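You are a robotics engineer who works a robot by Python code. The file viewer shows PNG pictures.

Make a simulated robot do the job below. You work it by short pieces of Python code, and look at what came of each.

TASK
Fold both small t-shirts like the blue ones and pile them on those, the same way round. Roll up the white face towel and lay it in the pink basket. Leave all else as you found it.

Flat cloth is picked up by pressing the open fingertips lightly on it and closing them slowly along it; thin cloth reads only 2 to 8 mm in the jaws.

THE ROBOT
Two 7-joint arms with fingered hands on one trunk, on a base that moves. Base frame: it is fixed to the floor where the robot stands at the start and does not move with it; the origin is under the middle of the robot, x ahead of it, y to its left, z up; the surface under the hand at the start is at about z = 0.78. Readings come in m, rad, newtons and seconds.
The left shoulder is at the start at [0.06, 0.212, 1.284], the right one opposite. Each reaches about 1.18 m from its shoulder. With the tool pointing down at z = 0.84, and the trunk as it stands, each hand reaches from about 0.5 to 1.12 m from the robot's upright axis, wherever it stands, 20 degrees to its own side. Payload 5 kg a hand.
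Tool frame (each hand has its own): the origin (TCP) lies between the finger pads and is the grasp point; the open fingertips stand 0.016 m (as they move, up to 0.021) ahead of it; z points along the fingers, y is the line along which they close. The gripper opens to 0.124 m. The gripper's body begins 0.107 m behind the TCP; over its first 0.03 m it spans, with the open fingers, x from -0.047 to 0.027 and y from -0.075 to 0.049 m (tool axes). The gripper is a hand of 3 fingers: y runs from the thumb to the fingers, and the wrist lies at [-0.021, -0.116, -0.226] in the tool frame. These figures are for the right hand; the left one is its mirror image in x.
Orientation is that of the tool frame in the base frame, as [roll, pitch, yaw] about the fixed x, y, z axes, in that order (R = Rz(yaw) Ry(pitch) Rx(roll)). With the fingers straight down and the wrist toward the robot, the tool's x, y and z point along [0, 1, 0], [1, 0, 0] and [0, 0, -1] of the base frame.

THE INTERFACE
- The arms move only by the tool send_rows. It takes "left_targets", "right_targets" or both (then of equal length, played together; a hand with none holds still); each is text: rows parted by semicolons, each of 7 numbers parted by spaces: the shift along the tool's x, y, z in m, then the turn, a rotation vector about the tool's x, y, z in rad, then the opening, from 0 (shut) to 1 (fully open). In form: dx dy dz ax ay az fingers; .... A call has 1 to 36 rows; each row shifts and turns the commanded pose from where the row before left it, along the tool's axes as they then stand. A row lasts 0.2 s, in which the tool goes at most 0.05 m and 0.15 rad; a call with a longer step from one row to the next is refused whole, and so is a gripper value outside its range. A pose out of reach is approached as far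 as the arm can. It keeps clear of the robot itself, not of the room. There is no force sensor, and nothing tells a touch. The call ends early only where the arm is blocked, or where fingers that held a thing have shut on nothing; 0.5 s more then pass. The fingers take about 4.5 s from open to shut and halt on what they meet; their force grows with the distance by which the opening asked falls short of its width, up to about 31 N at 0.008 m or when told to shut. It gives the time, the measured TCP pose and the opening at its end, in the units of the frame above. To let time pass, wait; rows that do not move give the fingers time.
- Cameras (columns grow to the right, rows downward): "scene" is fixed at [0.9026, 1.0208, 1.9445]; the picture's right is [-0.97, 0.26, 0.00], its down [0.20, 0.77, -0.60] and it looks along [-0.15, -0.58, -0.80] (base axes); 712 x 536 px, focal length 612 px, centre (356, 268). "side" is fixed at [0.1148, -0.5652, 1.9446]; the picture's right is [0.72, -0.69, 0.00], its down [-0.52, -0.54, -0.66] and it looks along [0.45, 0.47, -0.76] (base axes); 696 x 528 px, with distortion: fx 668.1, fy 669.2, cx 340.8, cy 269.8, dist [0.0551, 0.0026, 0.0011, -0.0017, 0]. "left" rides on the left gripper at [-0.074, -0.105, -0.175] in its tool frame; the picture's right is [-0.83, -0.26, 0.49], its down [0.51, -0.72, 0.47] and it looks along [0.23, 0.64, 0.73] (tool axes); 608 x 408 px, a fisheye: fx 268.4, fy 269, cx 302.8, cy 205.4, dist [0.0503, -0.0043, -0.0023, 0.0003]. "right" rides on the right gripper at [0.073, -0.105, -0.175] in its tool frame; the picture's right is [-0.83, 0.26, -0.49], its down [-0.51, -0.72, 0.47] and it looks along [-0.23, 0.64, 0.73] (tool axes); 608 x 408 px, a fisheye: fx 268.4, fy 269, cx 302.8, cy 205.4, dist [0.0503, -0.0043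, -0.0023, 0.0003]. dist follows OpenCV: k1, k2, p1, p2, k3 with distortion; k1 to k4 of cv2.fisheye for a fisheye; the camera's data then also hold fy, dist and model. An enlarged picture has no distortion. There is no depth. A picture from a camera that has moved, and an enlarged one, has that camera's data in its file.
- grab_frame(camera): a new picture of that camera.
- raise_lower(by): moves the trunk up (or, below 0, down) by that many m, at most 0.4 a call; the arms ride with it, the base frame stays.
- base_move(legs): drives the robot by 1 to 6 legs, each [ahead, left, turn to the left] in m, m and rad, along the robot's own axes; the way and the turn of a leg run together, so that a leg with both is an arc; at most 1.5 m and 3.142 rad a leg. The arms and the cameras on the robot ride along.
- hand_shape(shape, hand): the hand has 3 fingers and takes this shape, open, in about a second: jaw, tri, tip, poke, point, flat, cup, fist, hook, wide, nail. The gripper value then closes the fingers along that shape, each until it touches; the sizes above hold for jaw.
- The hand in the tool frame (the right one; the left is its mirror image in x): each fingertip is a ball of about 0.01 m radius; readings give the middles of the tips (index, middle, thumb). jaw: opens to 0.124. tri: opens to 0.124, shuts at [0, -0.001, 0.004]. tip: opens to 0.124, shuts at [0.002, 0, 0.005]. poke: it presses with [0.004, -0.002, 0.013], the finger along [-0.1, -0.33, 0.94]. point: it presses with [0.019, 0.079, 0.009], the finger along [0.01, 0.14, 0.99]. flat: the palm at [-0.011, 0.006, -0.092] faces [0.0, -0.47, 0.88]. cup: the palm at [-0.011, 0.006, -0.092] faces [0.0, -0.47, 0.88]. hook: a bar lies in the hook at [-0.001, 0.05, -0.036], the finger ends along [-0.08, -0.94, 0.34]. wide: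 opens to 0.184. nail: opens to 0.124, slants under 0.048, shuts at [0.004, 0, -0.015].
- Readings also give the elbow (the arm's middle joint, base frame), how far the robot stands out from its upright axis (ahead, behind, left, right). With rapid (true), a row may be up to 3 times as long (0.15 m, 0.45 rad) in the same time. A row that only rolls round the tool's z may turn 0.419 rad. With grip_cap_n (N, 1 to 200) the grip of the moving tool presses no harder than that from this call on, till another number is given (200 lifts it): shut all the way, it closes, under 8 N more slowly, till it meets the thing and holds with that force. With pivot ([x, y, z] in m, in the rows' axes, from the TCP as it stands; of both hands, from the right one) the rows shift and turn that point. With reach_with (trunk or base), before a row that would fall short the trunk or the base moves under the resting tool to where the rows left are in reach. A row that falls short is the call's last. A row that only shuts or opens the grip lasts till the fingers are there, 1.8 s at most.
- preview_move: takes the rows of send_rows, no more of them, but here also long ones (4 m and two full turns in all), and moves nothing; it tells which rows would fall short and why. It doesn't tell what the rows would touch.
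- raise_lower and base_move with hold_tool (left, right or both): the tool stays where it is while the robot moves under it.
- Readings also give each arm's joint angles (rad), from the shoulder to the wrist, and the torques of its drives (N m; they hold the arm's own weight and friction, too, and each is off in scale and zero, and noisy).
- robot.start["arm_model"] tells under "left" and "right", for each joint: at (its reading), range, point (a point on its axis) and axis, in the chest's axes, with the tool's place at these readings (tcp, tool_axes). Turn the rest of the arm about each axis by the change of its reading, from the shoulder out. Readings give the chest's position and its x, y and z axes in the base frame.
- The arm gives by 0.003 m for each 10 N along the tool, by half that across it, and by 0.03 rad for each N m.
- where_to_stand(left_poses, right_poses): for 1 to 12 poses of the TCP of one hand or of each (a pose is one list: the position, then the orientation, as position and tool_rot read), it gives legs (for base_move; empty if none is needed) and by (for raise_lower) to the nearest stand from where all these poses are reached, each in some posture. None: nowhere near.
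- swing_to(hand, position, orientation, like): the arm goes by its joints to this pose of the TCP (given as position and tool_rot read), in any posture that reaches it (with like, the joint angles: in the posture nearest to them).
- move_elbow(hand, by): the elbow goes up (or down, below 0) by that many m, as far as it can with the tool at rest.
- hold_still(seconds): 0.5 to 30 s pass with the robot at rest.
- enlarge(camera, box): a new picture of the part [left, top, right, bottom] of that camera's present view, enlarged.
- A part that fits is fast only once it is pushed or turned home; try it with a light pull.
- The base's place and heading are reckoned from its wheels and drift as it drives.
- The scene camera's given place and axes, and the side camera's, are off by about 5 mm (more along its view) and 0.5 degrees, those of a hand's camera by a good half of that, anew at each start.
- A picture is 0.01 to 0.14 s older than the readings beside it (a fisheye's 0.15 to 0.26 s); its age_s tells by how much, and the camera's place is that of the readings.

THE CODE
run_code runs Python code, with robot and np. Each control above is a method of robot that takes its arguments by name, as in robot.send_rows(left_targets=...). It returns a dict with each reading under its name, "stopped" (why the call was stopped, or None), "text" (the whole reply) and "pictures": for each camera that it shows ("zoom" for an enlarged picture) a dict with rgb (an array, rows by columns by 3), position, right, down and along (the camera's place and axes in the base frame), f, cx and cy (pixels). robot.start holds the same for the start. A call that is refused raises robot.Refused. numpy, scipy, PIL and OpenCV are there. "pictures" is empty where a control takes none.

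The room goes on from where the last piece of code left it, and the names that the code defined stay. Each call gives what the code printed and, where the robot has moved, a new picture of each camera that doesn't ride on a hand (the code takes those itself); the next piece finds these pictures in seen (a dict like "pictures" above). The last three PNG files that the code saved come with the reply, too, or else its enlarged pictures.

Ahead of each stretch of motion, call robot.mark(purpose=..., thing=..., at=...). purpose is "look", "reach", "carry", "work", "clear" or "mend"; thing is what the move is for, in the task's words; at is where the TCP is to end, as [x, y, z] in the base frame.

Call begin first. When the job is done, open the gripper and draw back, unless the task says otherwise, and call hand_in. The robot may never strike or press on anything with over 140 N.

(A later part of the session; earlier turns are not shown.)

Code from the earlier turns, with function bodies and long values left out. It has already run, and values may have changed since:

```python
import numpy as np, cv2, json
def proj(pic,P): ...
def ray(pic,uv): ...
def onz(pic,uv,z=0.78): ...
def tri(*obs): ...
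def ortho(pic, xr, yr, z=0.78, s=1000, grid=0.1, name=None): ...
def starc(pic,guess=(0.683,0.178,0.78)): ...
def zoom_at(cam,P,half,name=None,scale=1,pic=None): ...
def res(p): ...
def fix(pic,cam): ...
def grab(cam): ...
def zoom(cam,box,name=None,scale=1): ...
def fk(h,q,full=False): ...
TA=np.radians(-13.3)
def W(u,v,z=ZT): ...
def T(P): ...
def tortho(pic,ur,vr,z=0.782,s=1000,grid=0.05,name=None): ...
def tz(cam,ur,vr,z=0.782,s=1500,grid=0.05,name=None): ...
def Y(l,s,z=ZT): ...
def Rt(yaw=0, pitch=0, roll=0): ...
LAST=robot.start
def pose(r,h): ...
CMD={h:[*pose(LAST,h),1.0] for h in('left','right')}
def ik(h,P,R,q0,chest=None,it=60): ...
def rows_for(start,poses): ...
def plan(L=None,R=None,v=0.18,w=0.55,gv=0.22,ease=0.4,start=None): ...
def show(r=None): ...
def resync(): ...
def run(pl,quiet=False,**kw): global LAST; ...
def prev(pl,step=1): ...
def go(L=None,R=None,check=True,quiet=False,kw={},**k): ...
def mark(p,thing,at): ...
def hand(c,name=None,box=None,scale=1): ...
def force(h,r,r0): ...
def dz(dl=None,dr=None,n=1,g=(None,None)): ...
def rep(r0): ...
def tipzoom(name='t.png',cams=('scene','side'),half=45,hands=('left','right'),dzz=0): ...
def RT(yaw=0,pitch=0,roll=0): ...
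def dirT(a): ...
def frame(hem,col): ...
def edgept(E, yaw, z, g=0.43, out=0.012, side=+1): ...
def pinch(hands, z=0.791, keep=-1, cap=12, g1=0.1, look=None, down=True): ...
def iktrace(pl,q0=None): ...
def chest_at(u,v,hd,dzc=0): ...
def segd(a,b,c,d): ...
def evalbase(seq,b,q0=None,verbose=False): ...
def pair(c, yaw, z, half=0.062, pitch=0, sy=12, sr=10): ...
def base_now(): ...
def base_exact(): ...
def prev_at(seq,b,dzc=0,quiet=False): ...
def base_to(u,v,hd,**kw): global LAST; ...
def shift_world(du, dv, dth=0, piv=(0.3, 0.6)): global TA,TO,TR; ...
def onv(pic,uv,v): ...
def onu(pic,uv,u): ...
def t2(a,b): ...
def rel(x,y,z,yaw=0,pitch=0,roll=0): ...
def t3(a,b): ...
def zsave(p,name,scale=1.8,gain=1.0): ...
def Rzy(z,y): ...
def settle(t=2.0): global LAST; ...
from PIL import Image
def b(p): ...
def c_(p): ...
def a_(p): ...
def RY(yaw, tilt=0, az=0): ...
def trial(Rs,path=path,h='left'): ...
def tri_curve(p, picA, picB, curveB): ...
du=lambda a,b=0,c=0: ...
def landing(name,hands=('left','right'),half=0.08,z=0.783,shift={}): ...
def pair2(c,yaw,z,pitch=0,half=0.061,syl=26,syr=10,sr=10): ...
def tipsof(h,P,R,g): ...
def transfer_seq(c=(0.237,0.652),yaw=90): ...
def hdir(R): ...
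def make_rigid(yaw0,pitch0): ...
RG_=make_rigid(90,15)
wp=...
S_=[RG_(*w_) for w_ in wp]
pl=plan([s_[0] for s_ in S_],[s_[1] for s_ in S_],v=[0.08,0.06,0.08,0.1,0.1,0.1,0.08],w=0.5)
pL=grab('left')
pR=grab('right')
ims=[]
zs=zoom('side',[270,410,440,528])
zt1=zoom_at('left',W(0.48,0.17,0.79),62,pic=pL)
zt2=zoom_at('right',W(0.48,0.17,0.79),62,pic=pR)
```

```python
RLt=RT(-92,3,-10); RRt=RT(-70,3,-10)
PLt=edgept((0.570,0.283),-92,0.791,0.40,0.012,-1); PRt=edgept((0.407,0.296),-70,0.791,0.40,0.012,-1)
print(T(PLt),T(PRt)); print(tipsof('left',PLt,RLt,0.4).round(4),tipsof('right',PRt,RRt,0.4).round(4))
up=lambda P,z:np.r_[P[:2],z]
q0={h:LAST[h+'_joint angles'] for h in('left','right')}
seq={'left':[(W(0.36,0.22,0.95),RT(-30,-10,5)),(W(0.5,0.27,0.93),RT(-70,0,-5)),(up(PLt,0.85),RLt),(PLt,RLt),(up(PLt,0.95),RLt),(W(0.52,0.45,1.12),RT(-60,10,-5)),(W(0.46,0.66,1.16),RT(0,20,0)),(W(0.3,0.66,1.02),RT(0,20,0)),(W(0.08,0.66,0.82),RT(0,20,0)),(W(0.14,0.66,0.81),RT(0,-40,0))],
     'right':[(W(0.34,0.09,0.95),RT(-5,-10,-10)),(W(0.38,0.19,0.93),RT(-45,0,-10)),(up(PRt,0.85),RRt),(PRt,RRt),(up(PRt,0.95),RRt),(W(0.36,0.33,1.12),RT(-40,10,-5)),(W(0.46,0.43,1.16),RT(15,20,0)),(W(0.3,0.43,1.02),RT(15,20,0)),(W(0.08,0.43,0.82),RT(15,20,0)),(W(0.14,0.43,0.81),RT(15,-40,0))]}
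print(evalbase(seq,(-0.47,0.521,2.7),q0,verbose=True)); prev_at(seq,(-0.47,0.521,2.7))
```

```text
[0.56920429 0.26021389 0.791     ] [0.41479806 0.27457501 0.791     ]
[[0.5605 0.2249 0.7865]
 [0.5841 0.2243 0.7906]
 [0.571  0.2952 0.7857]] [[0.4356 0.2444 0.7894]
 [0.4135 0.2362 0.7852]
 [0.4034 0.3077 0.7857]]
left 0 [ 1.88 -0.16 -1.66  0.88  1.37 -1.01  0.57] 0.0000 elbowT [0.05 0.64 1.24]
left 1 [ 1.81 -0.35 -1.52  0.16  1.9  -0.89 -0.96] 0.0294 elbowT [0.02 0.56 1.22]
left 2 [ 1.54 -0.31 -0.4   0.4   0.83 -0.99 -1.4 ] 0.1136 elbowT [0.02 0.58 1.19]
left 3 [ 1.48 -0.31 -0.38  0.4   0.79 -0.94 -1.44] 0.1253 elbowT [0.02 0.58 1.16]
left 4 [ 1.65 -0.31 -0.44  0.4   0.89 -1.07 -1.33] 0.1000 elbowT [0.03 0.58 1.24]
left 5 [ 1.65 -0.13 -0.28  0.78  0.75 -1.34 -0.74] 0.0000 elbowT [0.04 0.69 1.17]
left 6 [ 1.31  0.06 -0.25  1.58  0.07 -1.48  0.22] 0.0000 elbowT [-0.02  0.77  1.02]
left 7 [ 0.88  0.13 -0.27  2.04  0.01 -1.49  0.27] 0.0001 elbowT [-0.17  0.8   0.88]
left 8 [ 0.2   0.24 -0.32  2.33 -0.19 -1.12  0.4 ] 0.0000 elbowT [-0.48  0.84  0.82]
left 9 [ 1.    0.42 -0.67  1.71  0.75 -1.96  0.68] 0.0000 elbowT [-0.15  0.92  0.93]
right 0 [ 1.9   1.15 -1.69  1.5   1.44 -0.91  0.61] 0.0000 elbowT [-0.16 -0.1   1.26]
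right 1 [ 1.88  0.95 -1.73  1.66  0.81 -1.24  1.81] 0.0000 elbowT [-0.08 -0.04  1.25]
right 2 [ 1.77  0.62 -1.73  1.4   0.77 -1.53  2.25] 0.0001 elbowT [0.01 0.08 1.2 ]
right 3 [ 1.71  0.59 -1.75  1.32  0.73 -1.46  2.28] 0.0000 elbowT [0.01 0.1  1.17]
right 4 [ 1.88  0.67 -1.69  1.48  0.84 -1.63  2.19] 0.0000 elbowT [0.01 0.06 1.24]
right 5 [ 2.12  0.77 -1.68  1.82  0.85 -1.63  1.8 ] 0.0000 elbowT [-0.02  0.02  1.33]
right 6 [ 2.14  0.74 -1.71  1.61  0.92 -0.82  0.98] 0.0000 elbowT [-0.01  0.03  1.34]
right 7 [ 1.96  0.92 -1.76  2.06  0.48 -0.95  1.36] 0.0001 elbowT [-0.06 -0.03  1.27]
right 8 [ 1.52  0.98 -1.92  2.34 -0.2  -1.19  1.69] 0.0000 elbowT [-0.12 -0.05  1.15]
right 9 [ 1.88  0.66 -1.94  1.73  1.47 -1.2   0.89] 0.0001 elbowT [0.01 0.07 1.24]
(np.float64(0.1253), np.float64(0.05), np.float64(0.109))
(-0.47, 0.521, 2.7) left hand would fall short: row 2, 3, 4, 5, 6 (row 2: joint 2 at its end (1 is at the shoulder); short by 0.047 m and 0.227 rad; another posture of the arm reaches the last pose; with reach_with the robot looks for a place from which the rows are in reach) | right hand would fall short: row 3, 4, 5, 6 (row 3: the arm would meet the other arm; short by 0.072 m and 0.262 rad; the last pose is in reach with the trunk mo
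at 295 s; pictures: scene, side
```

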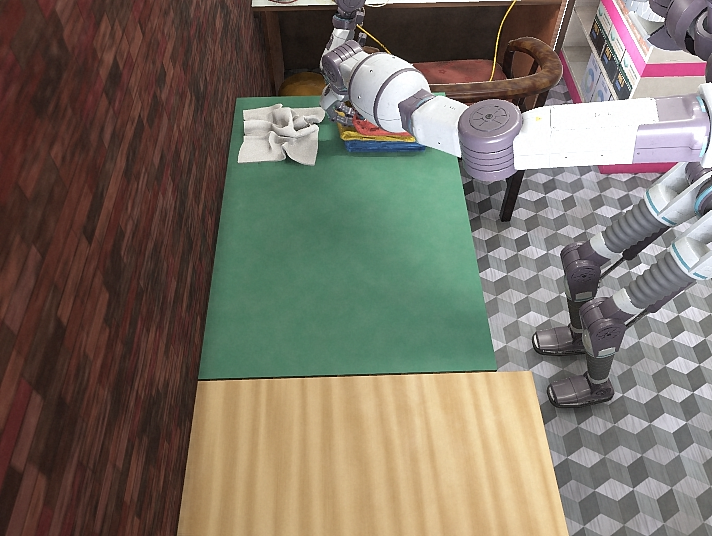

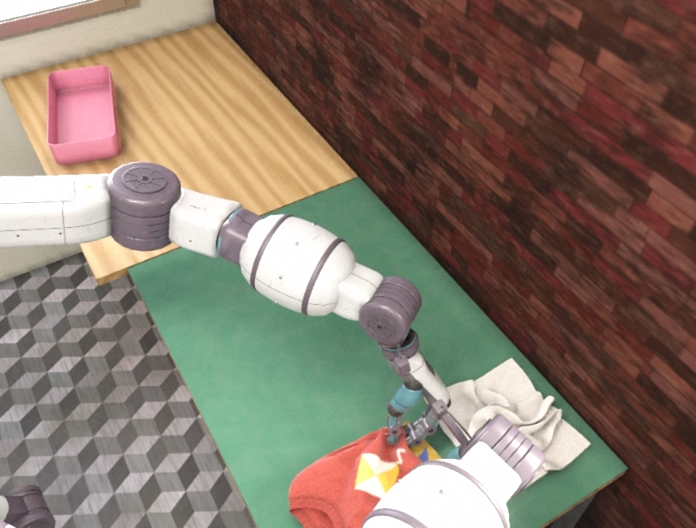

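```python
def tseq(vc=0.55,u0=0.12):
    return {'left':[(W(0.36,0.25,0.95),RT(-30,-10,5)),(W(0.5,0.28,0.93),RT(-70,0,-5)),(up(PLt,0.85),RLt),(PLt,RLt),(up(PLt,0.95),RLt),(W(0.54,0.45,1.12),RT(-60,10,-5)),(W(0.50,vc+0.115,1.16),RT(0,20,0)),(W(0.32,vc+0.115,1.02),RT(0,20,0)),(W(u0,vc+0.115,0.81),RT(0,20,0)),(W(u0+0.03,vc+0.115,0.80),RT(0,-30,0)),(W(u0+0.4,vc+0.08,0.82),RT(-5,0,5))],
     'right':[(W(0.34,0.09,0.95),RT(-5,-10,-10)),(W(0.37,0.19,0.93),RT(-45,0,-10)),(up(PRt,0.85),RRt),(PRt,RRt),(up(PRt,0.95),RRt),(W(0.38,0.33,1.12),RT(-40,10,-5)),(W(0.50,vc-0.115,1.16),RT(15,20,0)),(W(0.32,vc-0.115,1.02),RT(15,20,0)),(W(u0,vc-0.115,0.81),RT(15,20,0)),(W(u0+0.03,vc-0.115,0.80),RT(15,-30,0)),(W(u0+0.4,vc-0.08,0.82),RT(5,0,-5))]}
sq=tseq()
for bb in [(-0.42,0.52,-12),(-0.42,0.45,-10),(-0.40,0.48,-12),(-0.42,0.40,-5),(-0.45,0.40,-10),(-0.45,0.45,-18),(-0.38,0.45,-6)]:
    print(bb,evalbase(sq,bb,q0)); prev_at(sq,bb)
print(T(W(0,0,0)),T(np.array([0,0,0.])),np.degrees(TA))
```

```text
(-0.42, 0.52, -12) (np.float64(0.8688), np.float64(0.05), np.float64(0.091))
(-0.42, 0.52, -12) left hand would fall short: row 3, 4, 5 (row 3: the arm is stretched; short by 0.033 m and 0.122 rad; another posture of the arm reaches the last pose; with reach_with the robot looks for a place from which the rows are in reach) | right hand would fall short: row 5, 6 (row 5: the arm would meet the other arm; short by 0.106 m and 0.0 rad; another posture of the arm reaches the last pose; with reach_with the robot lo
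(-0.42, 0.45, -10) (np.float64(0.9677), np.float64(0.05), np.float64(0.085))
(-0.42, 0.45, -10) left hand would fall short: row 3, 4, 5 (row 3: the arm would meet the other arm; short by 0.028 m and 0.105 rad; another posture of the arm reaches the last pose; with reach_with the robot looks for a place from which the rows are in reach) | right hand would fall short: row 3, 4, 5, 6 (row 3: the arm would meet the other arm; short by 0.031 m and 0.105 rad; another posture of the arm reaches the last pose; with rea
(-0.4, 0.48, -12) (np.float64(0.9715), np.float64(0.05), np.float64(0.082))
(-0.4, 0.48, -12) left hand would fall short: row 3, 4, 5 (row 3: the arm would meet the other arm; short by 0.021 m and 0.07 rad; another posture of the arm reaches the last pose; with reach_with the robot looks for a place from which the rows are in reach) | right hand would fall short: row 3, 4, 5 (row 3: the arm would meet the other arm; short by 0.009 m and 0.035 rad; another posture of the arm reaches the last pose; with reach_w
(-0.42, 0.4, -5) (np.float64(0.8829), np.float64(0.05), np.float64(0.082))
(-0.42, 0.4, -5) left hand would fall short: row 3, 4, 5 (row 3: the arm would meet the other arm; short by 0.026 m and 0.087 rad; another posture of the arm reaches the last pose; with reach_with the robot looks for a place from which the rows are in reach) | right hand would fall short: row 3, 5, 6 (row 3: the arm would meet the other arm; short by 0.033 m and 0.122 rad; another posture of the arm reaches the last pose; with reach_
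(-0.45, 0.4, -10) (np.float64(0.9555), np.float64(0.05), np.float64(0.043))
(-0.45, 0.4, -10) left hand would fall short: row 3, 4, 5 (row 3: the arm would meet the other arm; short by 0.043 m and 0.175 rad; another posture of the arm reaches the last pose; with reach_with the robot looks for a place from which the rows are in reach) | right hand would fall short: row 3, 5, 6 (row 3: the arm would meet the other arm; short by 0.033 m and 0.122 rad; another posture of the arm reaches the last pose; with reach_
(-0.45, 0.45, -18) (np.float64(0.986), np.float64(0.05), np.float64(0.06))
(-0.45, 0.45, -18) left hand would fall short: row 3, 4, 5 (row 3: the arm would meet the other arm; short by 0.028 m and 0.105 rad; another posture of the arm reaches the last pose; with reach_with the robot looks for a place from which the rows are in reach) | right hand would fall short: row 3, 4, 5, 6 (row 3: the arm would meet the other arm; short by 0.031 m and 0.105 rad; the last pose is in reach with the trunk moved by -0.2 m; 
(-0.38, 0.45, -6) (np.float64(0.0099), np.float64(0.07), np.float64(0.109))
(-0.38, 0.45, -6) left hand would fall short: row 3, 4 (row 3: the arm would meet the other arm; short by 0.021 m and 0.07 rad; another posture of the arm reaches the last pose; with reach_with the robot looks for a place from which the rows are in reach) | right hand would fall short: row 3, 4, 5 (row 3: the arm would meet the other arm; short by 0.009 m and 0.035 rad; another posture of the arm reaches the last pose; with reach_with
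[0. 0. 0.] [-0.33409325  0.31855175  0.        ] -13.3
at 295 s; pictures: scene, side
```

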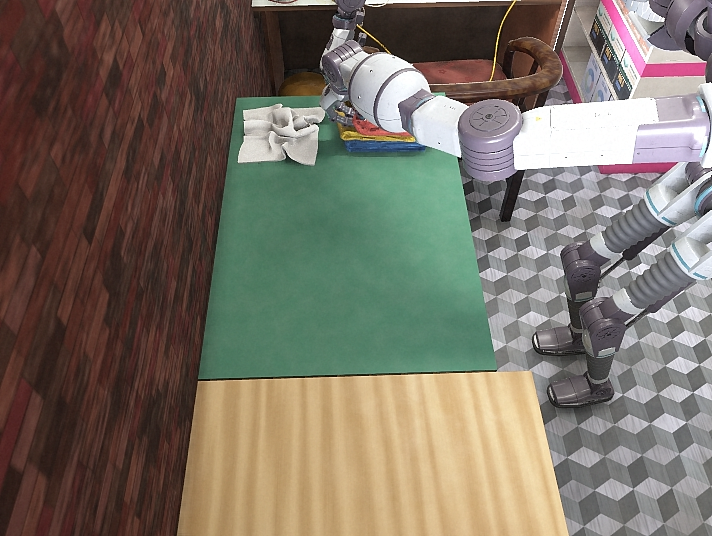

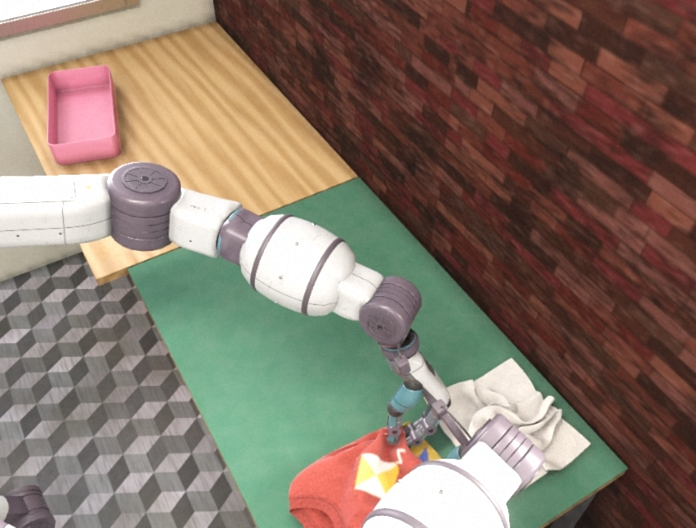

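```python
RRt=RT(85,0,9); RLt=RT(-68,3,3)
PRt=edgept((0.567,0.283),85,0.791,0.40,0.012,+1); PLt=edgept((0.410,0.295),-68,0.791,0.40,0.012,-1)
print(T(PLt),T(PRt)); print(tipsof('left',PLt,RLt,0.4).round(4),tipsof('right',PRt,RRt,0.4).round(4))
def tseq(vc=0.55,u0=0.10):
    return {'left':[(W(0.34,0.24,0.95),RT(-30,-10,5)),(W(0.38,0.29,0.92),RT(-55,0,5)),(up(PLt,0.85),RLt),(PLt,RLt),(up(PLt,0.95),RLt),(W(0.36,0.50,1.12),RY(-105,25,0)),(W(0.49,vc+0.115,1.16),RY(-155,45,0)),(W(0.32,vc+0.115,1.02),RY(-155,40,0)),(W(u0,vc+0.115,0.81),RY(-155,25,0)),(W(u0+0.03,vc+0.115,0.80),RY(-155,0,0))],
     'right':[(W(0.36,0.09,0.95),RT(20,-10,-5)),(W(0.5,0.18,0.93),RT(60,0,5)),(up(PRt,0.85),RRt),(PRt,RRt),(up(PRt,0.95),RRt),(W(0.52,0.35,1.12),RT(45,15,5)),(W(0.49,vc-0.115,1.16),RT(-5,25,0)),(W(0.32,vc-0.115,1.02),RT(-5,25,0)),(W(u0,vc-0.115,0.81),RT(-5,20,0)),(W(u0+0.03,vc-0.115,0.80),RT(-5,-20,0))]}
sq=tseq()
print(evalbase(sq,(-0.47,0.521,2.7),q0,verbose=True)); prev_at(sq,(-0.47,0.521,2.7))
```

```text
[0.41854103 0.27386021 0.791     ] [0.56501285 0.26028676 0.791     ]
[[0.4237 0.2377 0.7883]
 [0.446  0.2466 0.7871]
 [0.4052 0.3063 0.7857]] [[0.5605 0.2961 0.7847]
 [0.5841 0.294  0.7885]
 [0.5625 0.2251 0.7875]]
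left 0 [ 1.9  -0.08 -1.68  1.03  1.34 -1.01  0.66] 0.0001 elbowT [0.06 0.68 1.24]
left 1 [ 1.78  0.03 -1.56  0.98  1.54 -0.83 -0.07] 0.0000 elbowT [0.05 0.73 1.19]
left 2 [ 1.67 -0.19 -1.41  0.47  1.76 -0.88 -0.78] 0.0001 elbowT [0.03 0.63 1.15]
left 3 [ 1.62 -0.34 -1.35  0.16  1.82 -0.87 -1.02] 0.0036 elbowT [0.   0.56 1.14]
left 4 [ 1.77 -0.11 -1.4   0.67  1.71 -0.95 -0.6 ] 0.0001 elbowT [0.05 0.67 1.2 ]
left 5 [ 1.92  0.44 -1.36  1.42  1.72 -1.13 -1.09] 0.0000 elbowT [0.02 0.93 1.27]
left 6 [ 2.05  0.38 -1.43  1.01  1.65 -1.46 -2.23] 0.0000 elbowT [0.03 0.9  1.32]
left 7 [ 1.89  0.67 -1.49  1.63  1.59 -1.34 -1.89] 0.0000 elbowT [-0.04  1.02  1.25]
left 8 [ 1.63  0.81 -1.64  1.96  1.49 -1.21 -1.7 ] 0.0001 elbowT [-0.1   1.07  1.16]
left 9 [ 1.64  0.63 -1.63  1.53  1.93 -1.5  -1.91] 0.0001 elbowT [-0.05  1.01  1.15]
right 0 [ 1.87  1.07 -1.62  1.34  1.65 -0.96 -0.03] 0.0000 elbowT [-0.12 -0.08  1.25]
right 1 [ 1.77  0.66 -1.42  0.74  1.98 -1.05 -1.13] 0.0001 elbowT [0.   0.06 1.21]
right 2 [ 1.73  0.3  -1.36  0.17  2.08 -1.21 -1.81] 0.1352 elbowT [0.07 0.3  1.19]
right 3 [ 1.66  0.31 -1.36  0.21  2.09 -1.12 -1.83] 0.1240 elbowT [0.06 0.29 1.16]
right 4 [ 1.86  0.18 -1.4   0.08  2.1  -1.37 -1.85] 0.0300 elbowT [0.07 0.22 1.23]
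right 5 [ 2.04  0.09 -1.34  0.08  2.08 -1.26 -1.16] 0.1649 elbowT [0.08 0.33 1.32]
right 6 [ 2.1  -0.35 -1.57  0.08  1.4  -1.04  0.07] 0.3593 elbowT [0.02 0.53 1.34]
right 7 [ 1.95 -0.35 -1.56  0.08  1.41 -1.14 -0.02] 0.4229 elbowT [0.03 0.53 1.28]
right 8 [ 1.59 -0.35 -1.55  0.08  1.84 -1.19 -0.54] 0.5814 elbowT [-0.    0.53  1.12]
right 9 [ 1.6  -0.35 -1.55  0.08  1.46 -1.5   0.  ] 0.3770 elbowT [-0.    0.53  1.13]
(np.float64(0.5814), np.float64(0.05), np.float64(0.022))
(-0.47, 0.521, 2.7) left hand would fall short: row 4 (row 4: the arm is stretched; short by 0.009 m and 0.0 rad; another posture of the arm reaches the last pose; with reach_with the robot looks for a place from which the rows are in reach) | right hand would fall short: row 3, 4, 5, 6 (row 3: the arm is stretched; short by 0.074 m and 0.244 rad; another posture of the arm reaches the last pose; with reach_with the robot looks for a pl
at 295 s; pictures: scene, side
```

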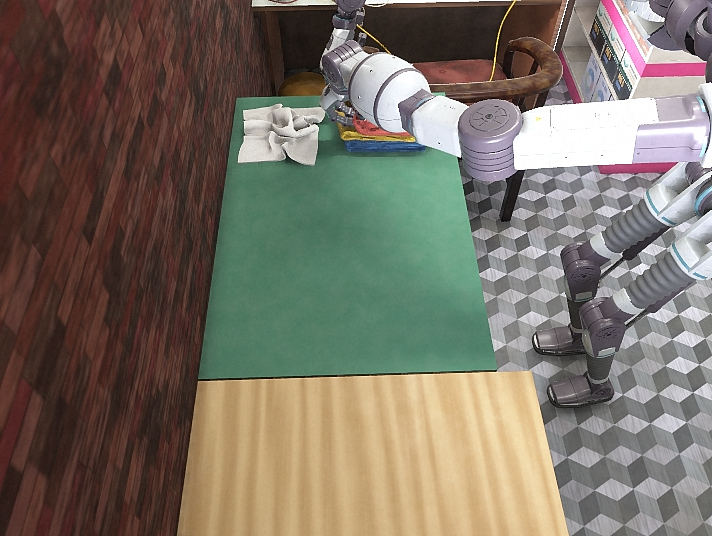

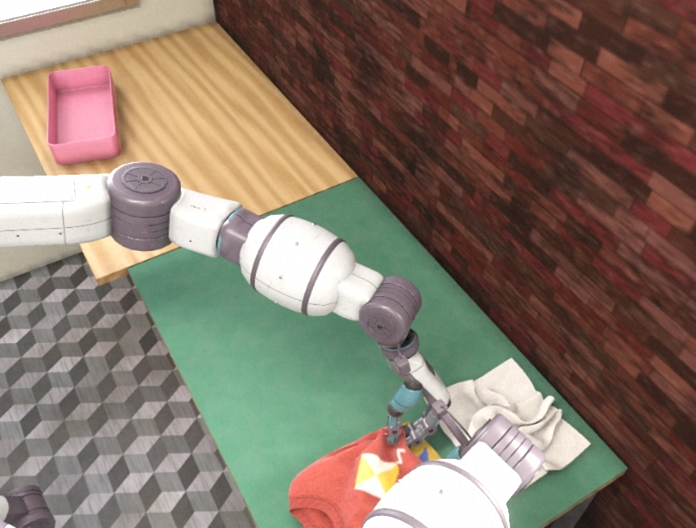

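```python
RRt=RT(-72,3,-4); GT=0.33
PRt=edgept((0.411,0.294),-72,0.791,GT,0.013,-1)
print(T(PRt),tipsof('right',PRt,RRt,GT).round(4))
s0=RG_(0.279,0.147,0.873,0,-29)
mark('carry','red t-shirt',W(0.279,0.147,0.873))
go([s0[0]],[s0[1]],v=0.04,ease=0.1,check=False,quiet=True)
mark('clear','red t-shirt',W(0.33,0.147,0.93))
s1=RG_(0.296,0.147,0.879,0,-20)
go([(*s1[0],0.30)],[(*s1[1],0.30)],gv=0.22,ease=0.01,check=False,quiet=True)
s2=RG_(0.322,0.147,0.884,0,-15);s3=RG_(0.34,0.155,0.935,0,-8)
Lw=[(*s2[0],0.33),(*s3[0],0.33),(W(0.30,0.44,0.99),RT(-25,10,25),0.36),(W(0.26,0.70,1.0),Rzy((0.45,-0.65,-0.6),(1,0.4,0.2)),0.38)]
Rw=[(*s2[1],0.33),(*s3[1],0.33),(W(0.385,0.19,0.93),RT(-35,0,-6),GT),(up(PRt,0.84),RRt,GT)]
pl=plan(Lw,Rw,v=[0.05,0.1,0.2,0.2],w=0.6); iktrace(pl)
if prev(pl):
    run({h:x[:7] for h,x in pl.items()},quiet=True)
    mark('reach','white face towel corner',PRt)
    run({h:x[7:] for h,x in pl.items()})
    zc=zoom('scene',[310,40,470,170]); zsave(zc,'a.png',1.7,1.1)
    landing('c.png',hands=('right',))
    zs=zoom('side',[270,380,520,528]); zsave(zs,'b.png',1.6,1.0)
```

```text
[0.41639544 0.27739455 0.791     ] [[0.4344 0.2505 0.7882]
 [0.4117 0.243  0.7866]
 [0.4071 0.3067 0.7859]]
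left [ 1.17  1.05 -1.08  2.11  0.15 -0.7   2.07] maxerr 0.0002 elbow [0.28 0.78 1.11] wrist [0.49 0.39 1.09]
right [ 1.74  0.56 -1.69  1.28  0.81 -1.6   2.17] maxerr 0.0002 elbow [ 0.3  -0.29  1.19] wrist [ 0.67 -0.09  1.06]
22 rows; every row is in reach
left T [0.2601 0.6995 1.0014] err [-0.  -0.5  1.4] rot 0.007 w 0.047 tipz [1.0129 0.9926 0.9929] q [1.12, 1.04, -1.0, 2.12, 0.18, -0.71, 2.02]
right T [0.4164 0.277  0.8393] err [-0.1 -0.4 -0.7] rot 0.005 w 0.0402 tipz [0.8372 0.8346 0.8348] q [1.75, 0.56, -1.7, 1.28, 0.82, -1.6, 2.17]
t 303.0 stopped None
at 303 s; pictures: scene, side, tmp.png, c.png, b.png
```

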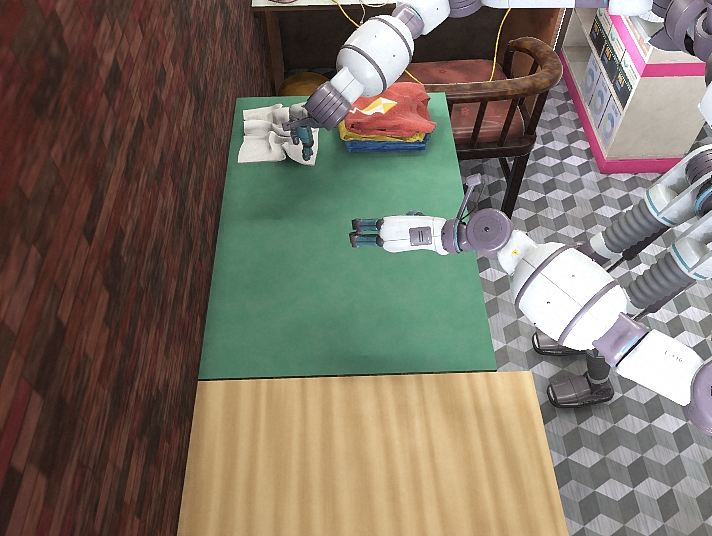

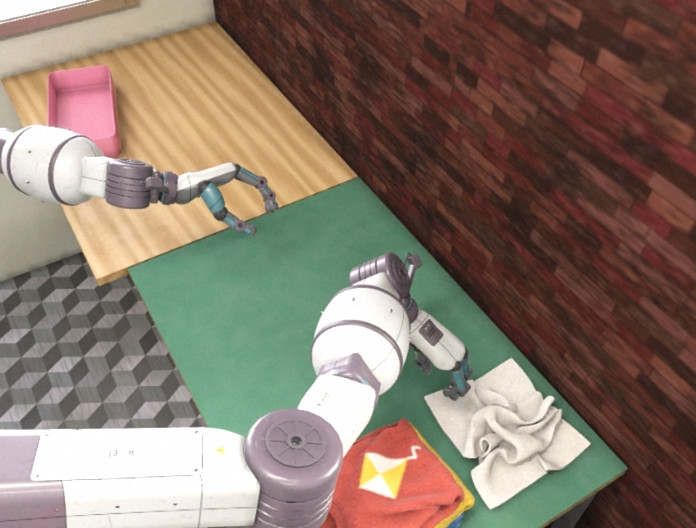

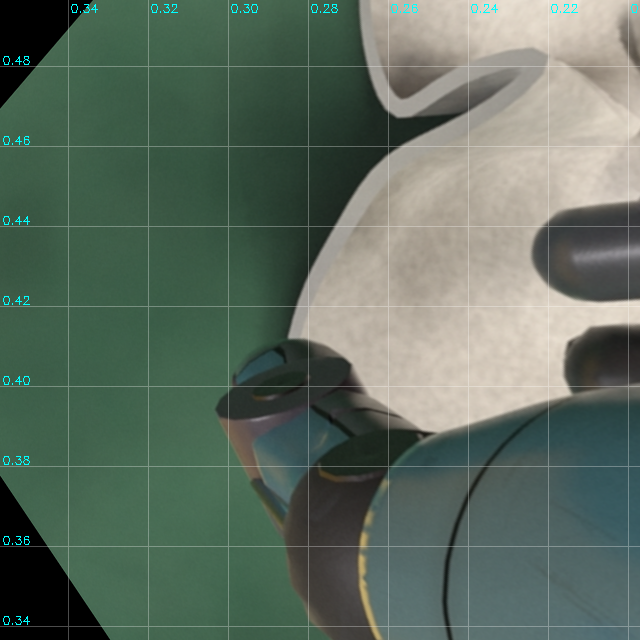

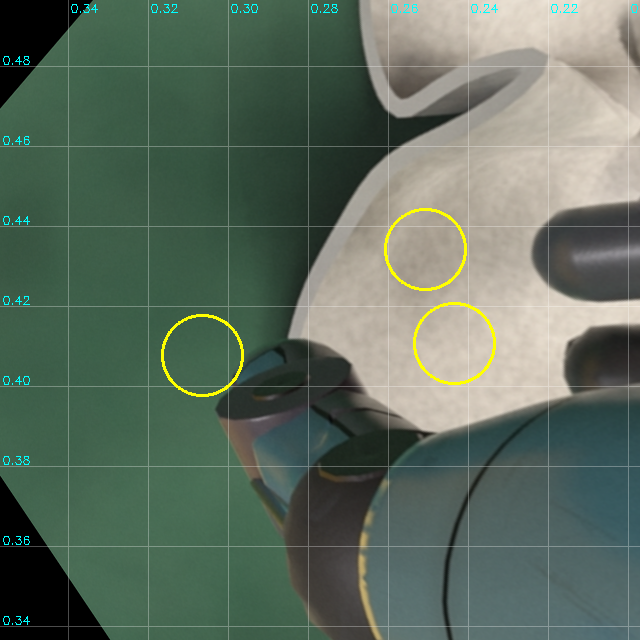

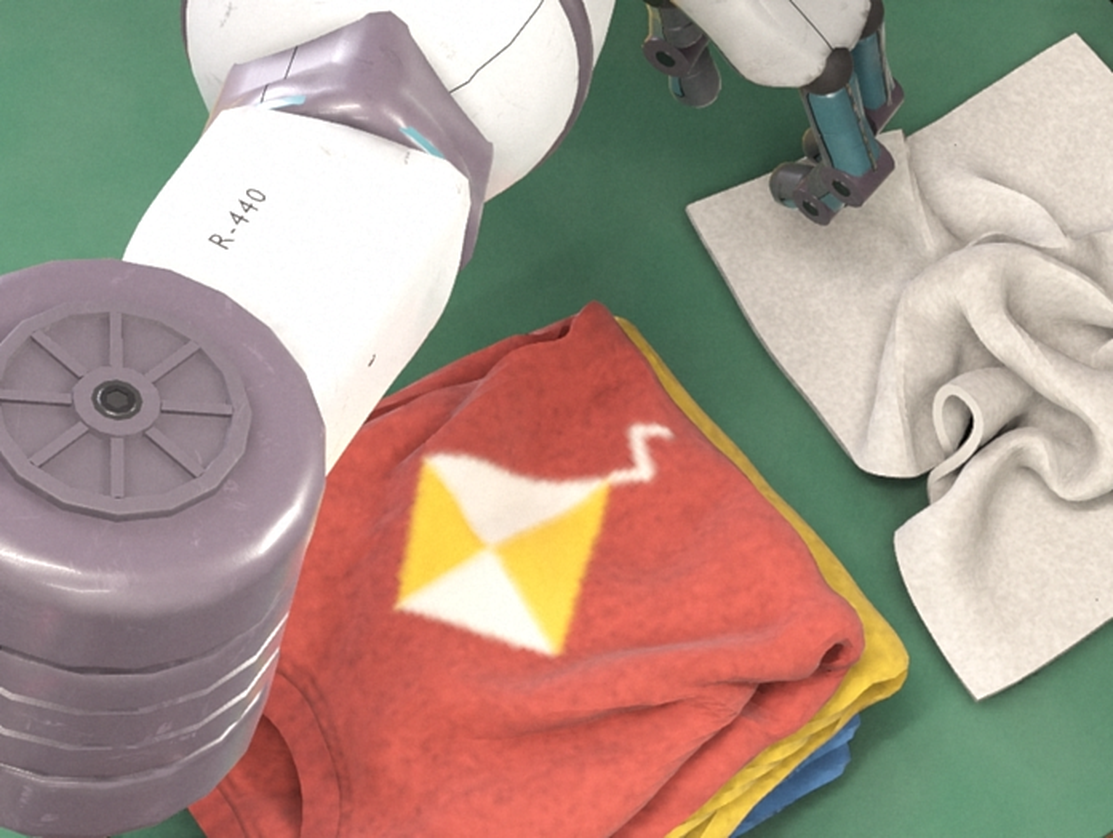

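```python
zc=zoom('scene',[320,65,450,165]); zsave(zc,'a.png',1.7,1.1)
zc2=zoom('scene',[270,115,340,175]); zsave(zc2,'b.png',1.3,1.0)
zl=zoom_at('left',W(0.19,0.15,0.85),45,pic=grab('left')); zsave(zl,'c.png',1.6,1.3)
```

```text
at 303 s; pictures: a.png, b.png, c.png
```

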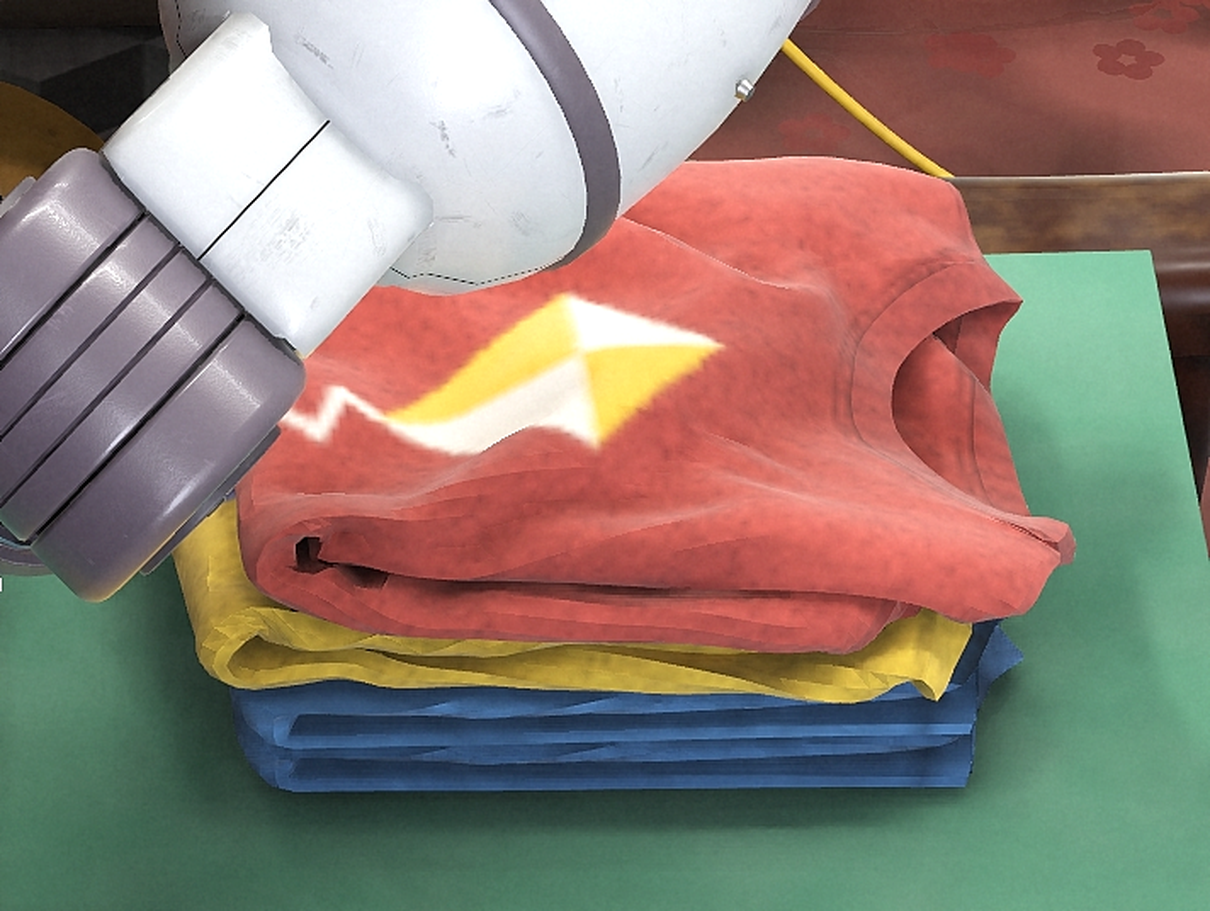

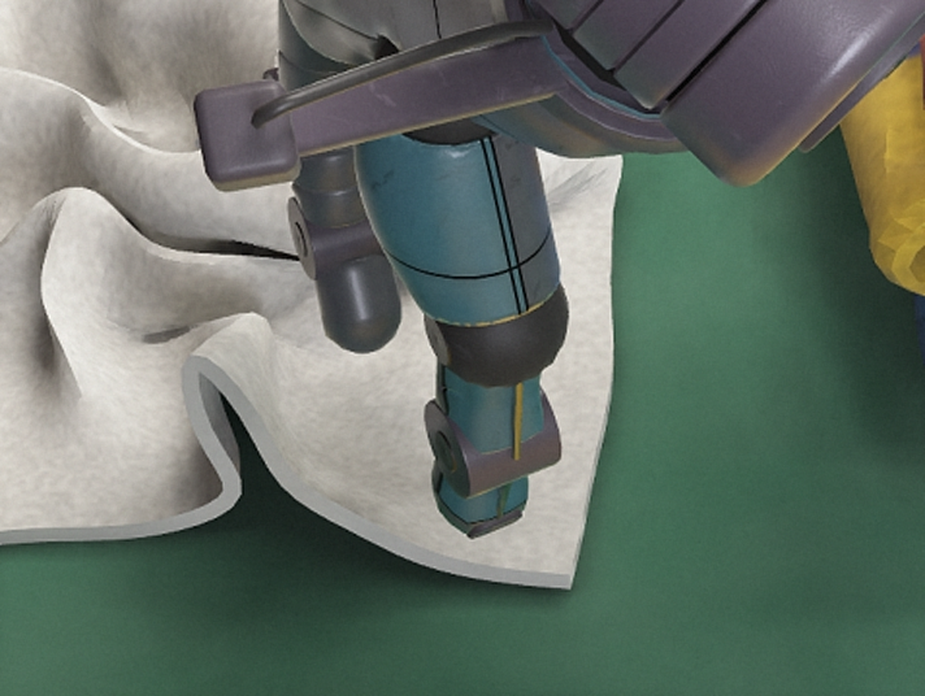

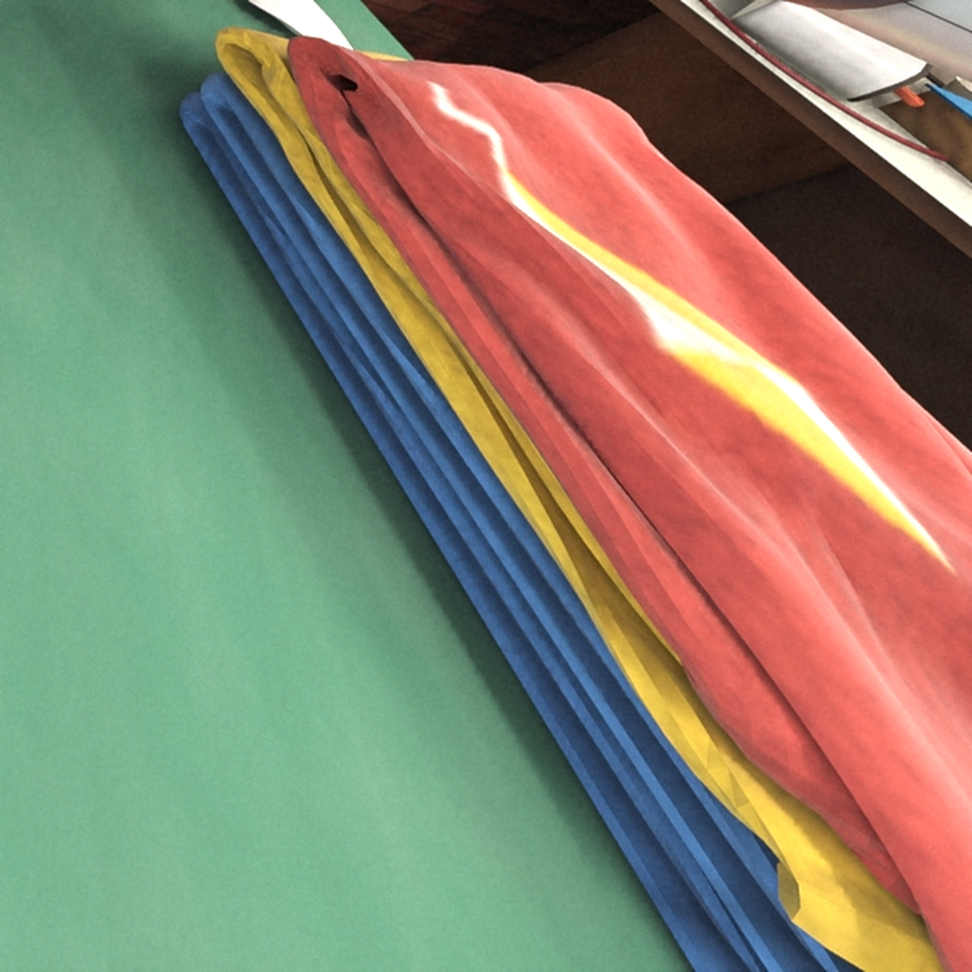

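```python
r0=LAST
tr_=CMD['right'][0]+du(0.001,-0.007)
go(R=[(up(tr_,0.806),),(up(tr_,0.7915),)],v=[0.07,0.04],check=False,quiet=True);rep(r0)
pinch(('right',),keep=+1,cap=12,down=False)
tipzoom('b.png',cams=('scene','side','hand'),half=30,hands=('right',))
```

```text
left cmd 1.0000 z 1.0016 tips [1.0131 0.9929 0.9931] w 0.047 F [ 1.6 -1.1  0.6] [-1.8   0.25  0.16  0.18 -0.16  0.    0.05]
right cmd 0.7915 z 0.7929 tips [0.7908 0.7882 0.7884] w 0.0405 F [-3.4  0.1  6.9] [-3.98 -1.4  -1.65 -0.85  0.36  0.23  0.09]
left T [0.2598 0.6999 1.0013] err [-0.2 -0.   1.3] rot 0.006 w 0.047 tipz [1.0128 0.9925 0.9928] q [1.12, 1.04, -1.0, 2.11, 0.18, -0.71, 2.02]
right T [0.4223 0.2564 0.7919] err [ 0.4 -0.5  0.4] rot 0.005 w 0.0124 tipz [0.79   0.7877 0.7913] q [1.69, 0.55, -1.71, 1.2, 0.78, -1.52, 2.15]
t 307.3 stopped None
at 307 s; pictures: scene, side, b.png
```

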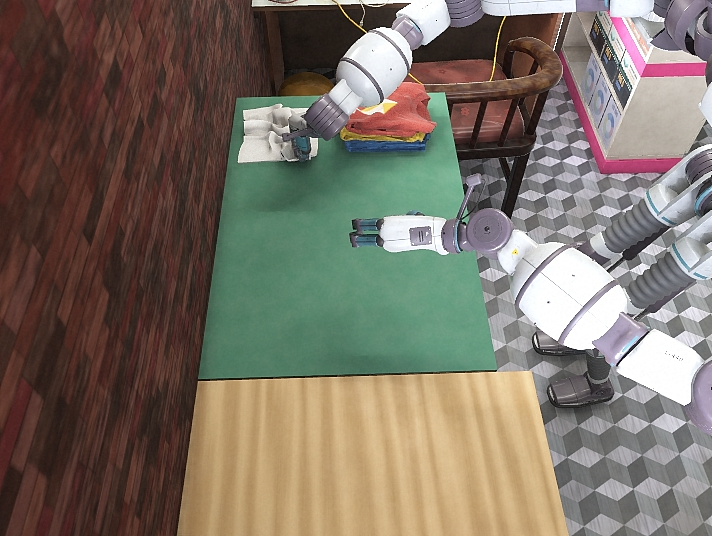

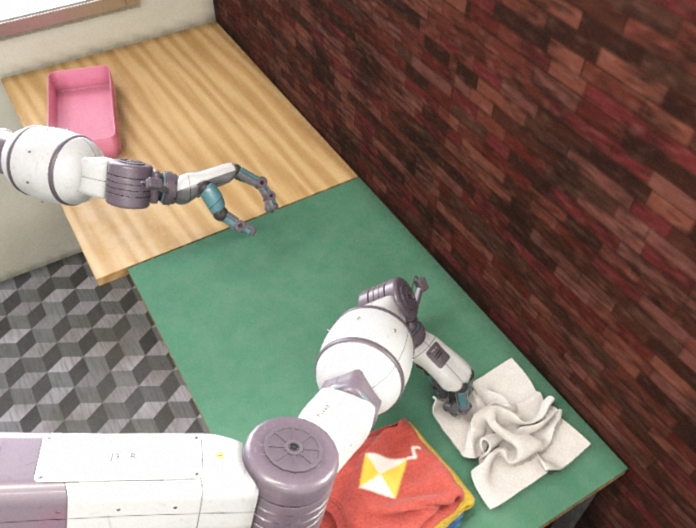

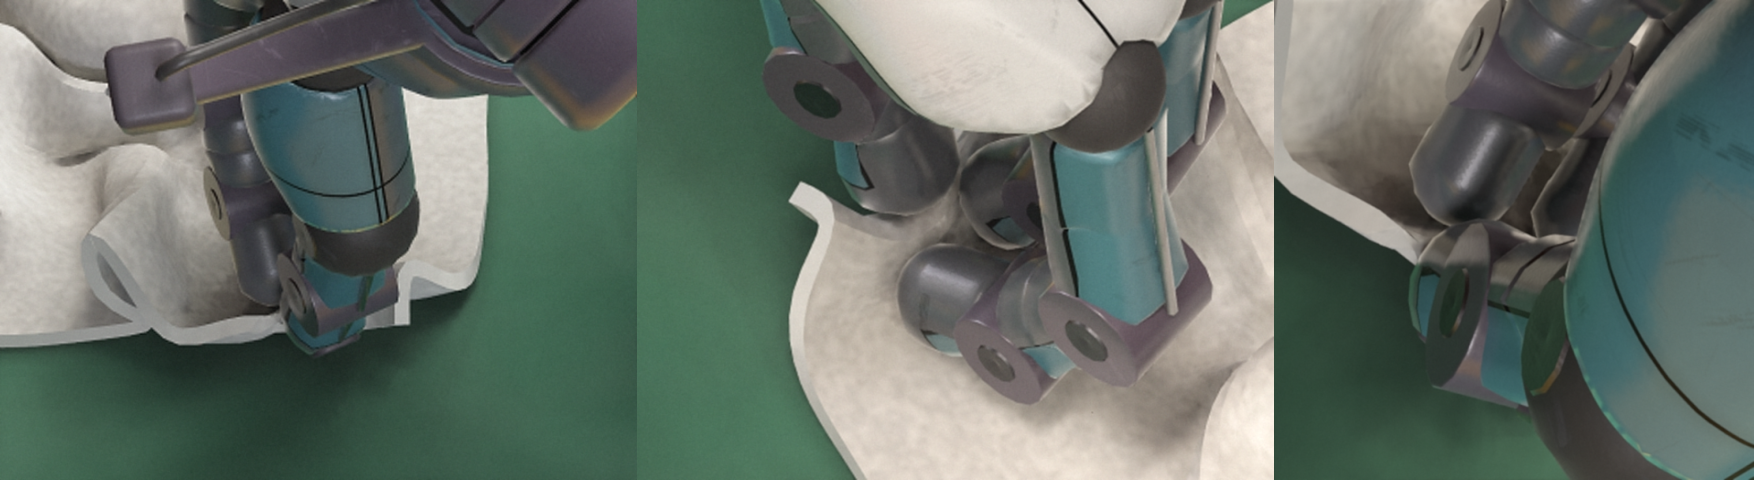

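```python
P,R=pose(LAST,'right')
za=zoom_at('side',P,22,pic=grab('side')); zsave(za,'a.png',1.6,1.15)
zb=zoom_at('scene',P,22,pic=grab('scene')); zsave(zb,'b.png',1.6,1.3)
zc=zoom_at('right',P,45,pic=grab('right')); zsave(zc,'c.png',1.6,1.6)
print(LAST['right_fingertips'],LAST['text'][:300])
```

```text
[[0.0079, 0.0112, 0.0031], [-0.016, 0.0135, 0.0039], [0.0013, -0.0076, 0.0003]] time_s: 307.3
left_position: [0.6657, 0.2345, 1.0013]
left_tool_rot: [2.794, 0.876, 1.502]
left_grip_width: 0.047
left_shape: jaw
left_fingertips: [[-0.0093, 0.0341, 0.0052], [0.0165, 0.0325, 0.0053], [-0.0007, -0.0342, 0.0026]]
left_joint angles: [1.119, 1.037, -1.004, 2.112, 0.176, -0.707, 2.016]
at 307 s; pictures: a.png, b.png, c.png
```

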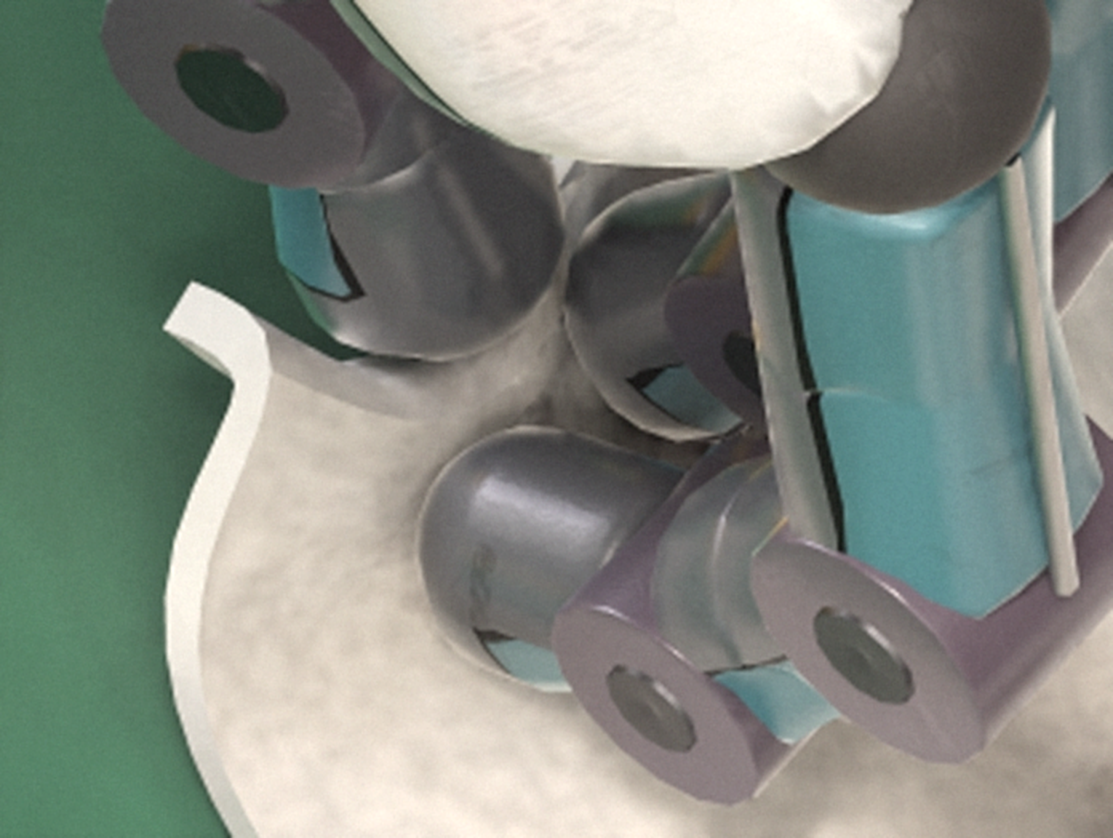

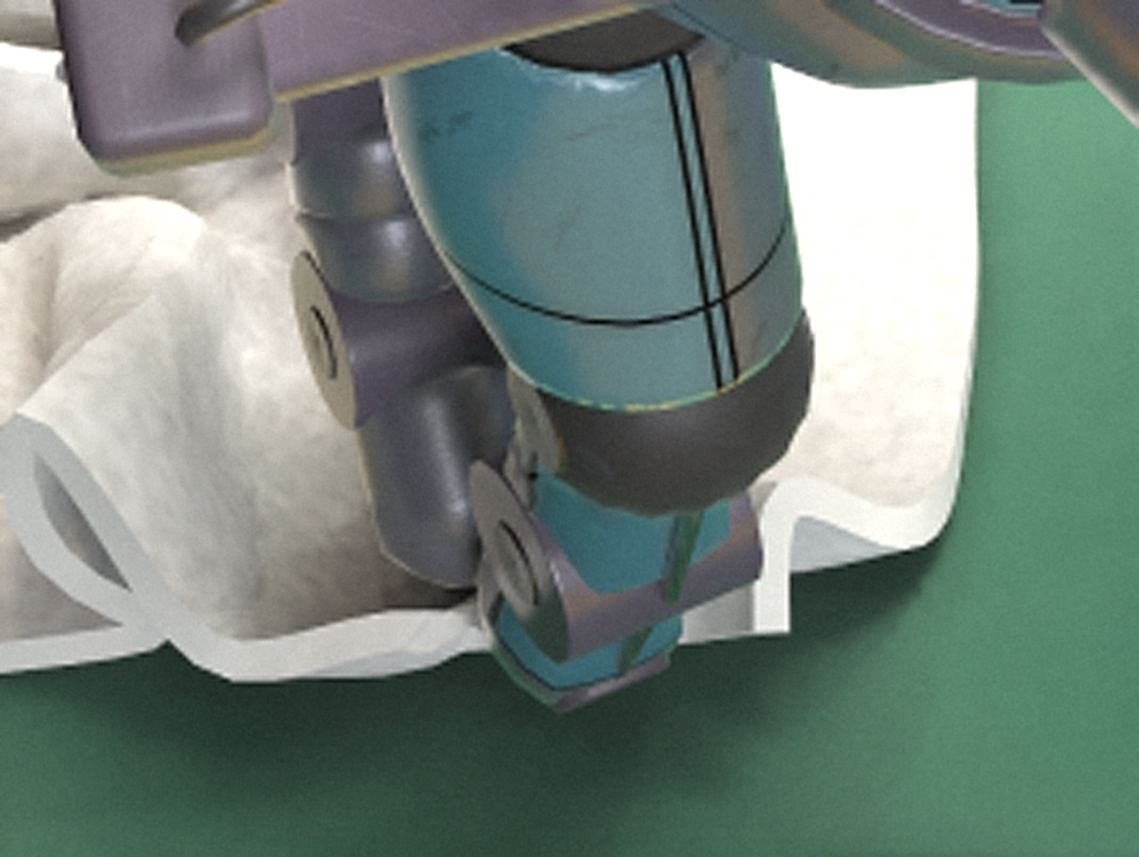

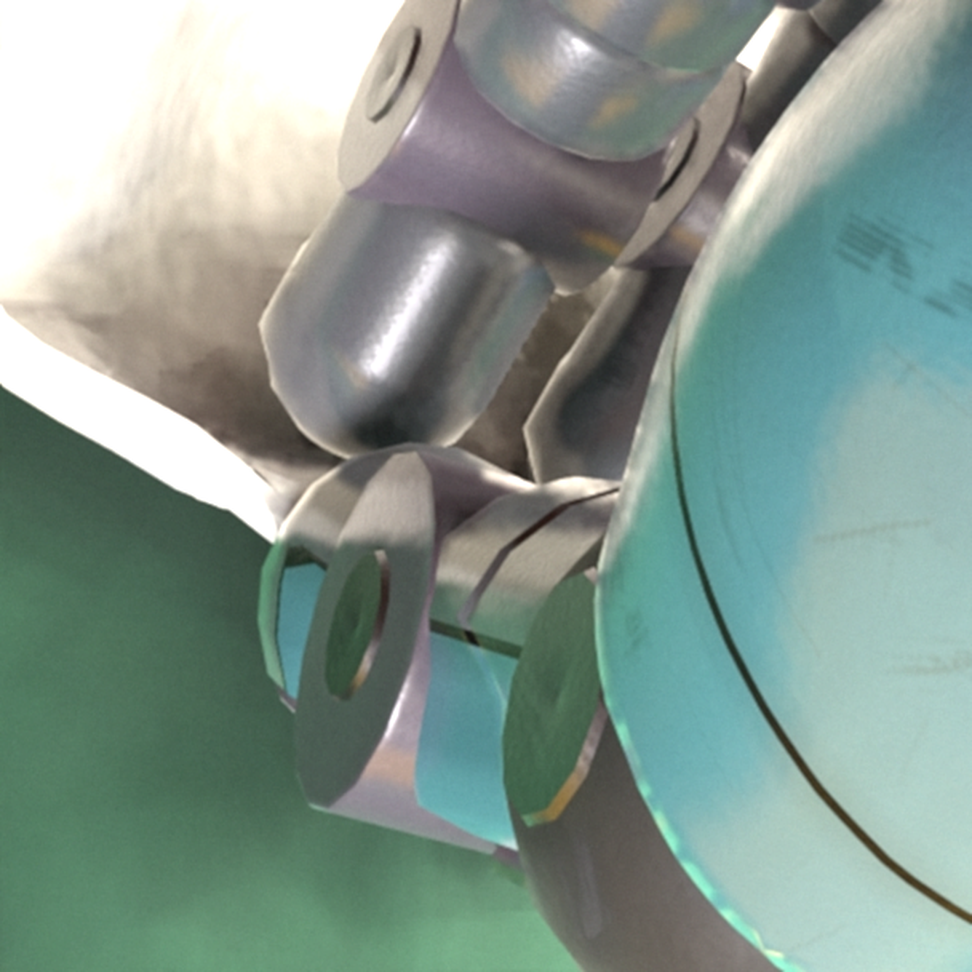

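```python
mark('carry','white face towel',W(0.42,0.45,1.2))
go(R=[(CMD['right'][0]+du(0,0,0.03),)],v=0.05,check=False)
tipzoom('b.png',cams=('scene','side','hand'),half=30,hands=('right',),dzz=-0.015)
print(LAST['right_fingertips'])
```

```text
left T [0.2602 0.6996 1.0015] err [ 0.1 -0.4  1.5] rot 0.004 w 0.047 tipz [1.013  0.9928 0.993 ] q [1.12, 1.04, -1.0, 2.11, 0.18, -0.71, 2.01]
right T [0.4222 0.2565 0.8208] err [ 0.3 -0.4 -0.7] rot 0.004 w 0.0054 tipz [0.8182 0.8168 0.8197] q [1.73, 0.56, -1.7, 1.24, 0.8, -1.55, 2.15]
t 308.9 stopped None
[[0.0081, 0.0082, 0.0036], [-0.0154, 0.0099, 0.0035], [0.0, -0.0055, 0.0008]]
at 309 s; pictures: scene, side, b.png
```

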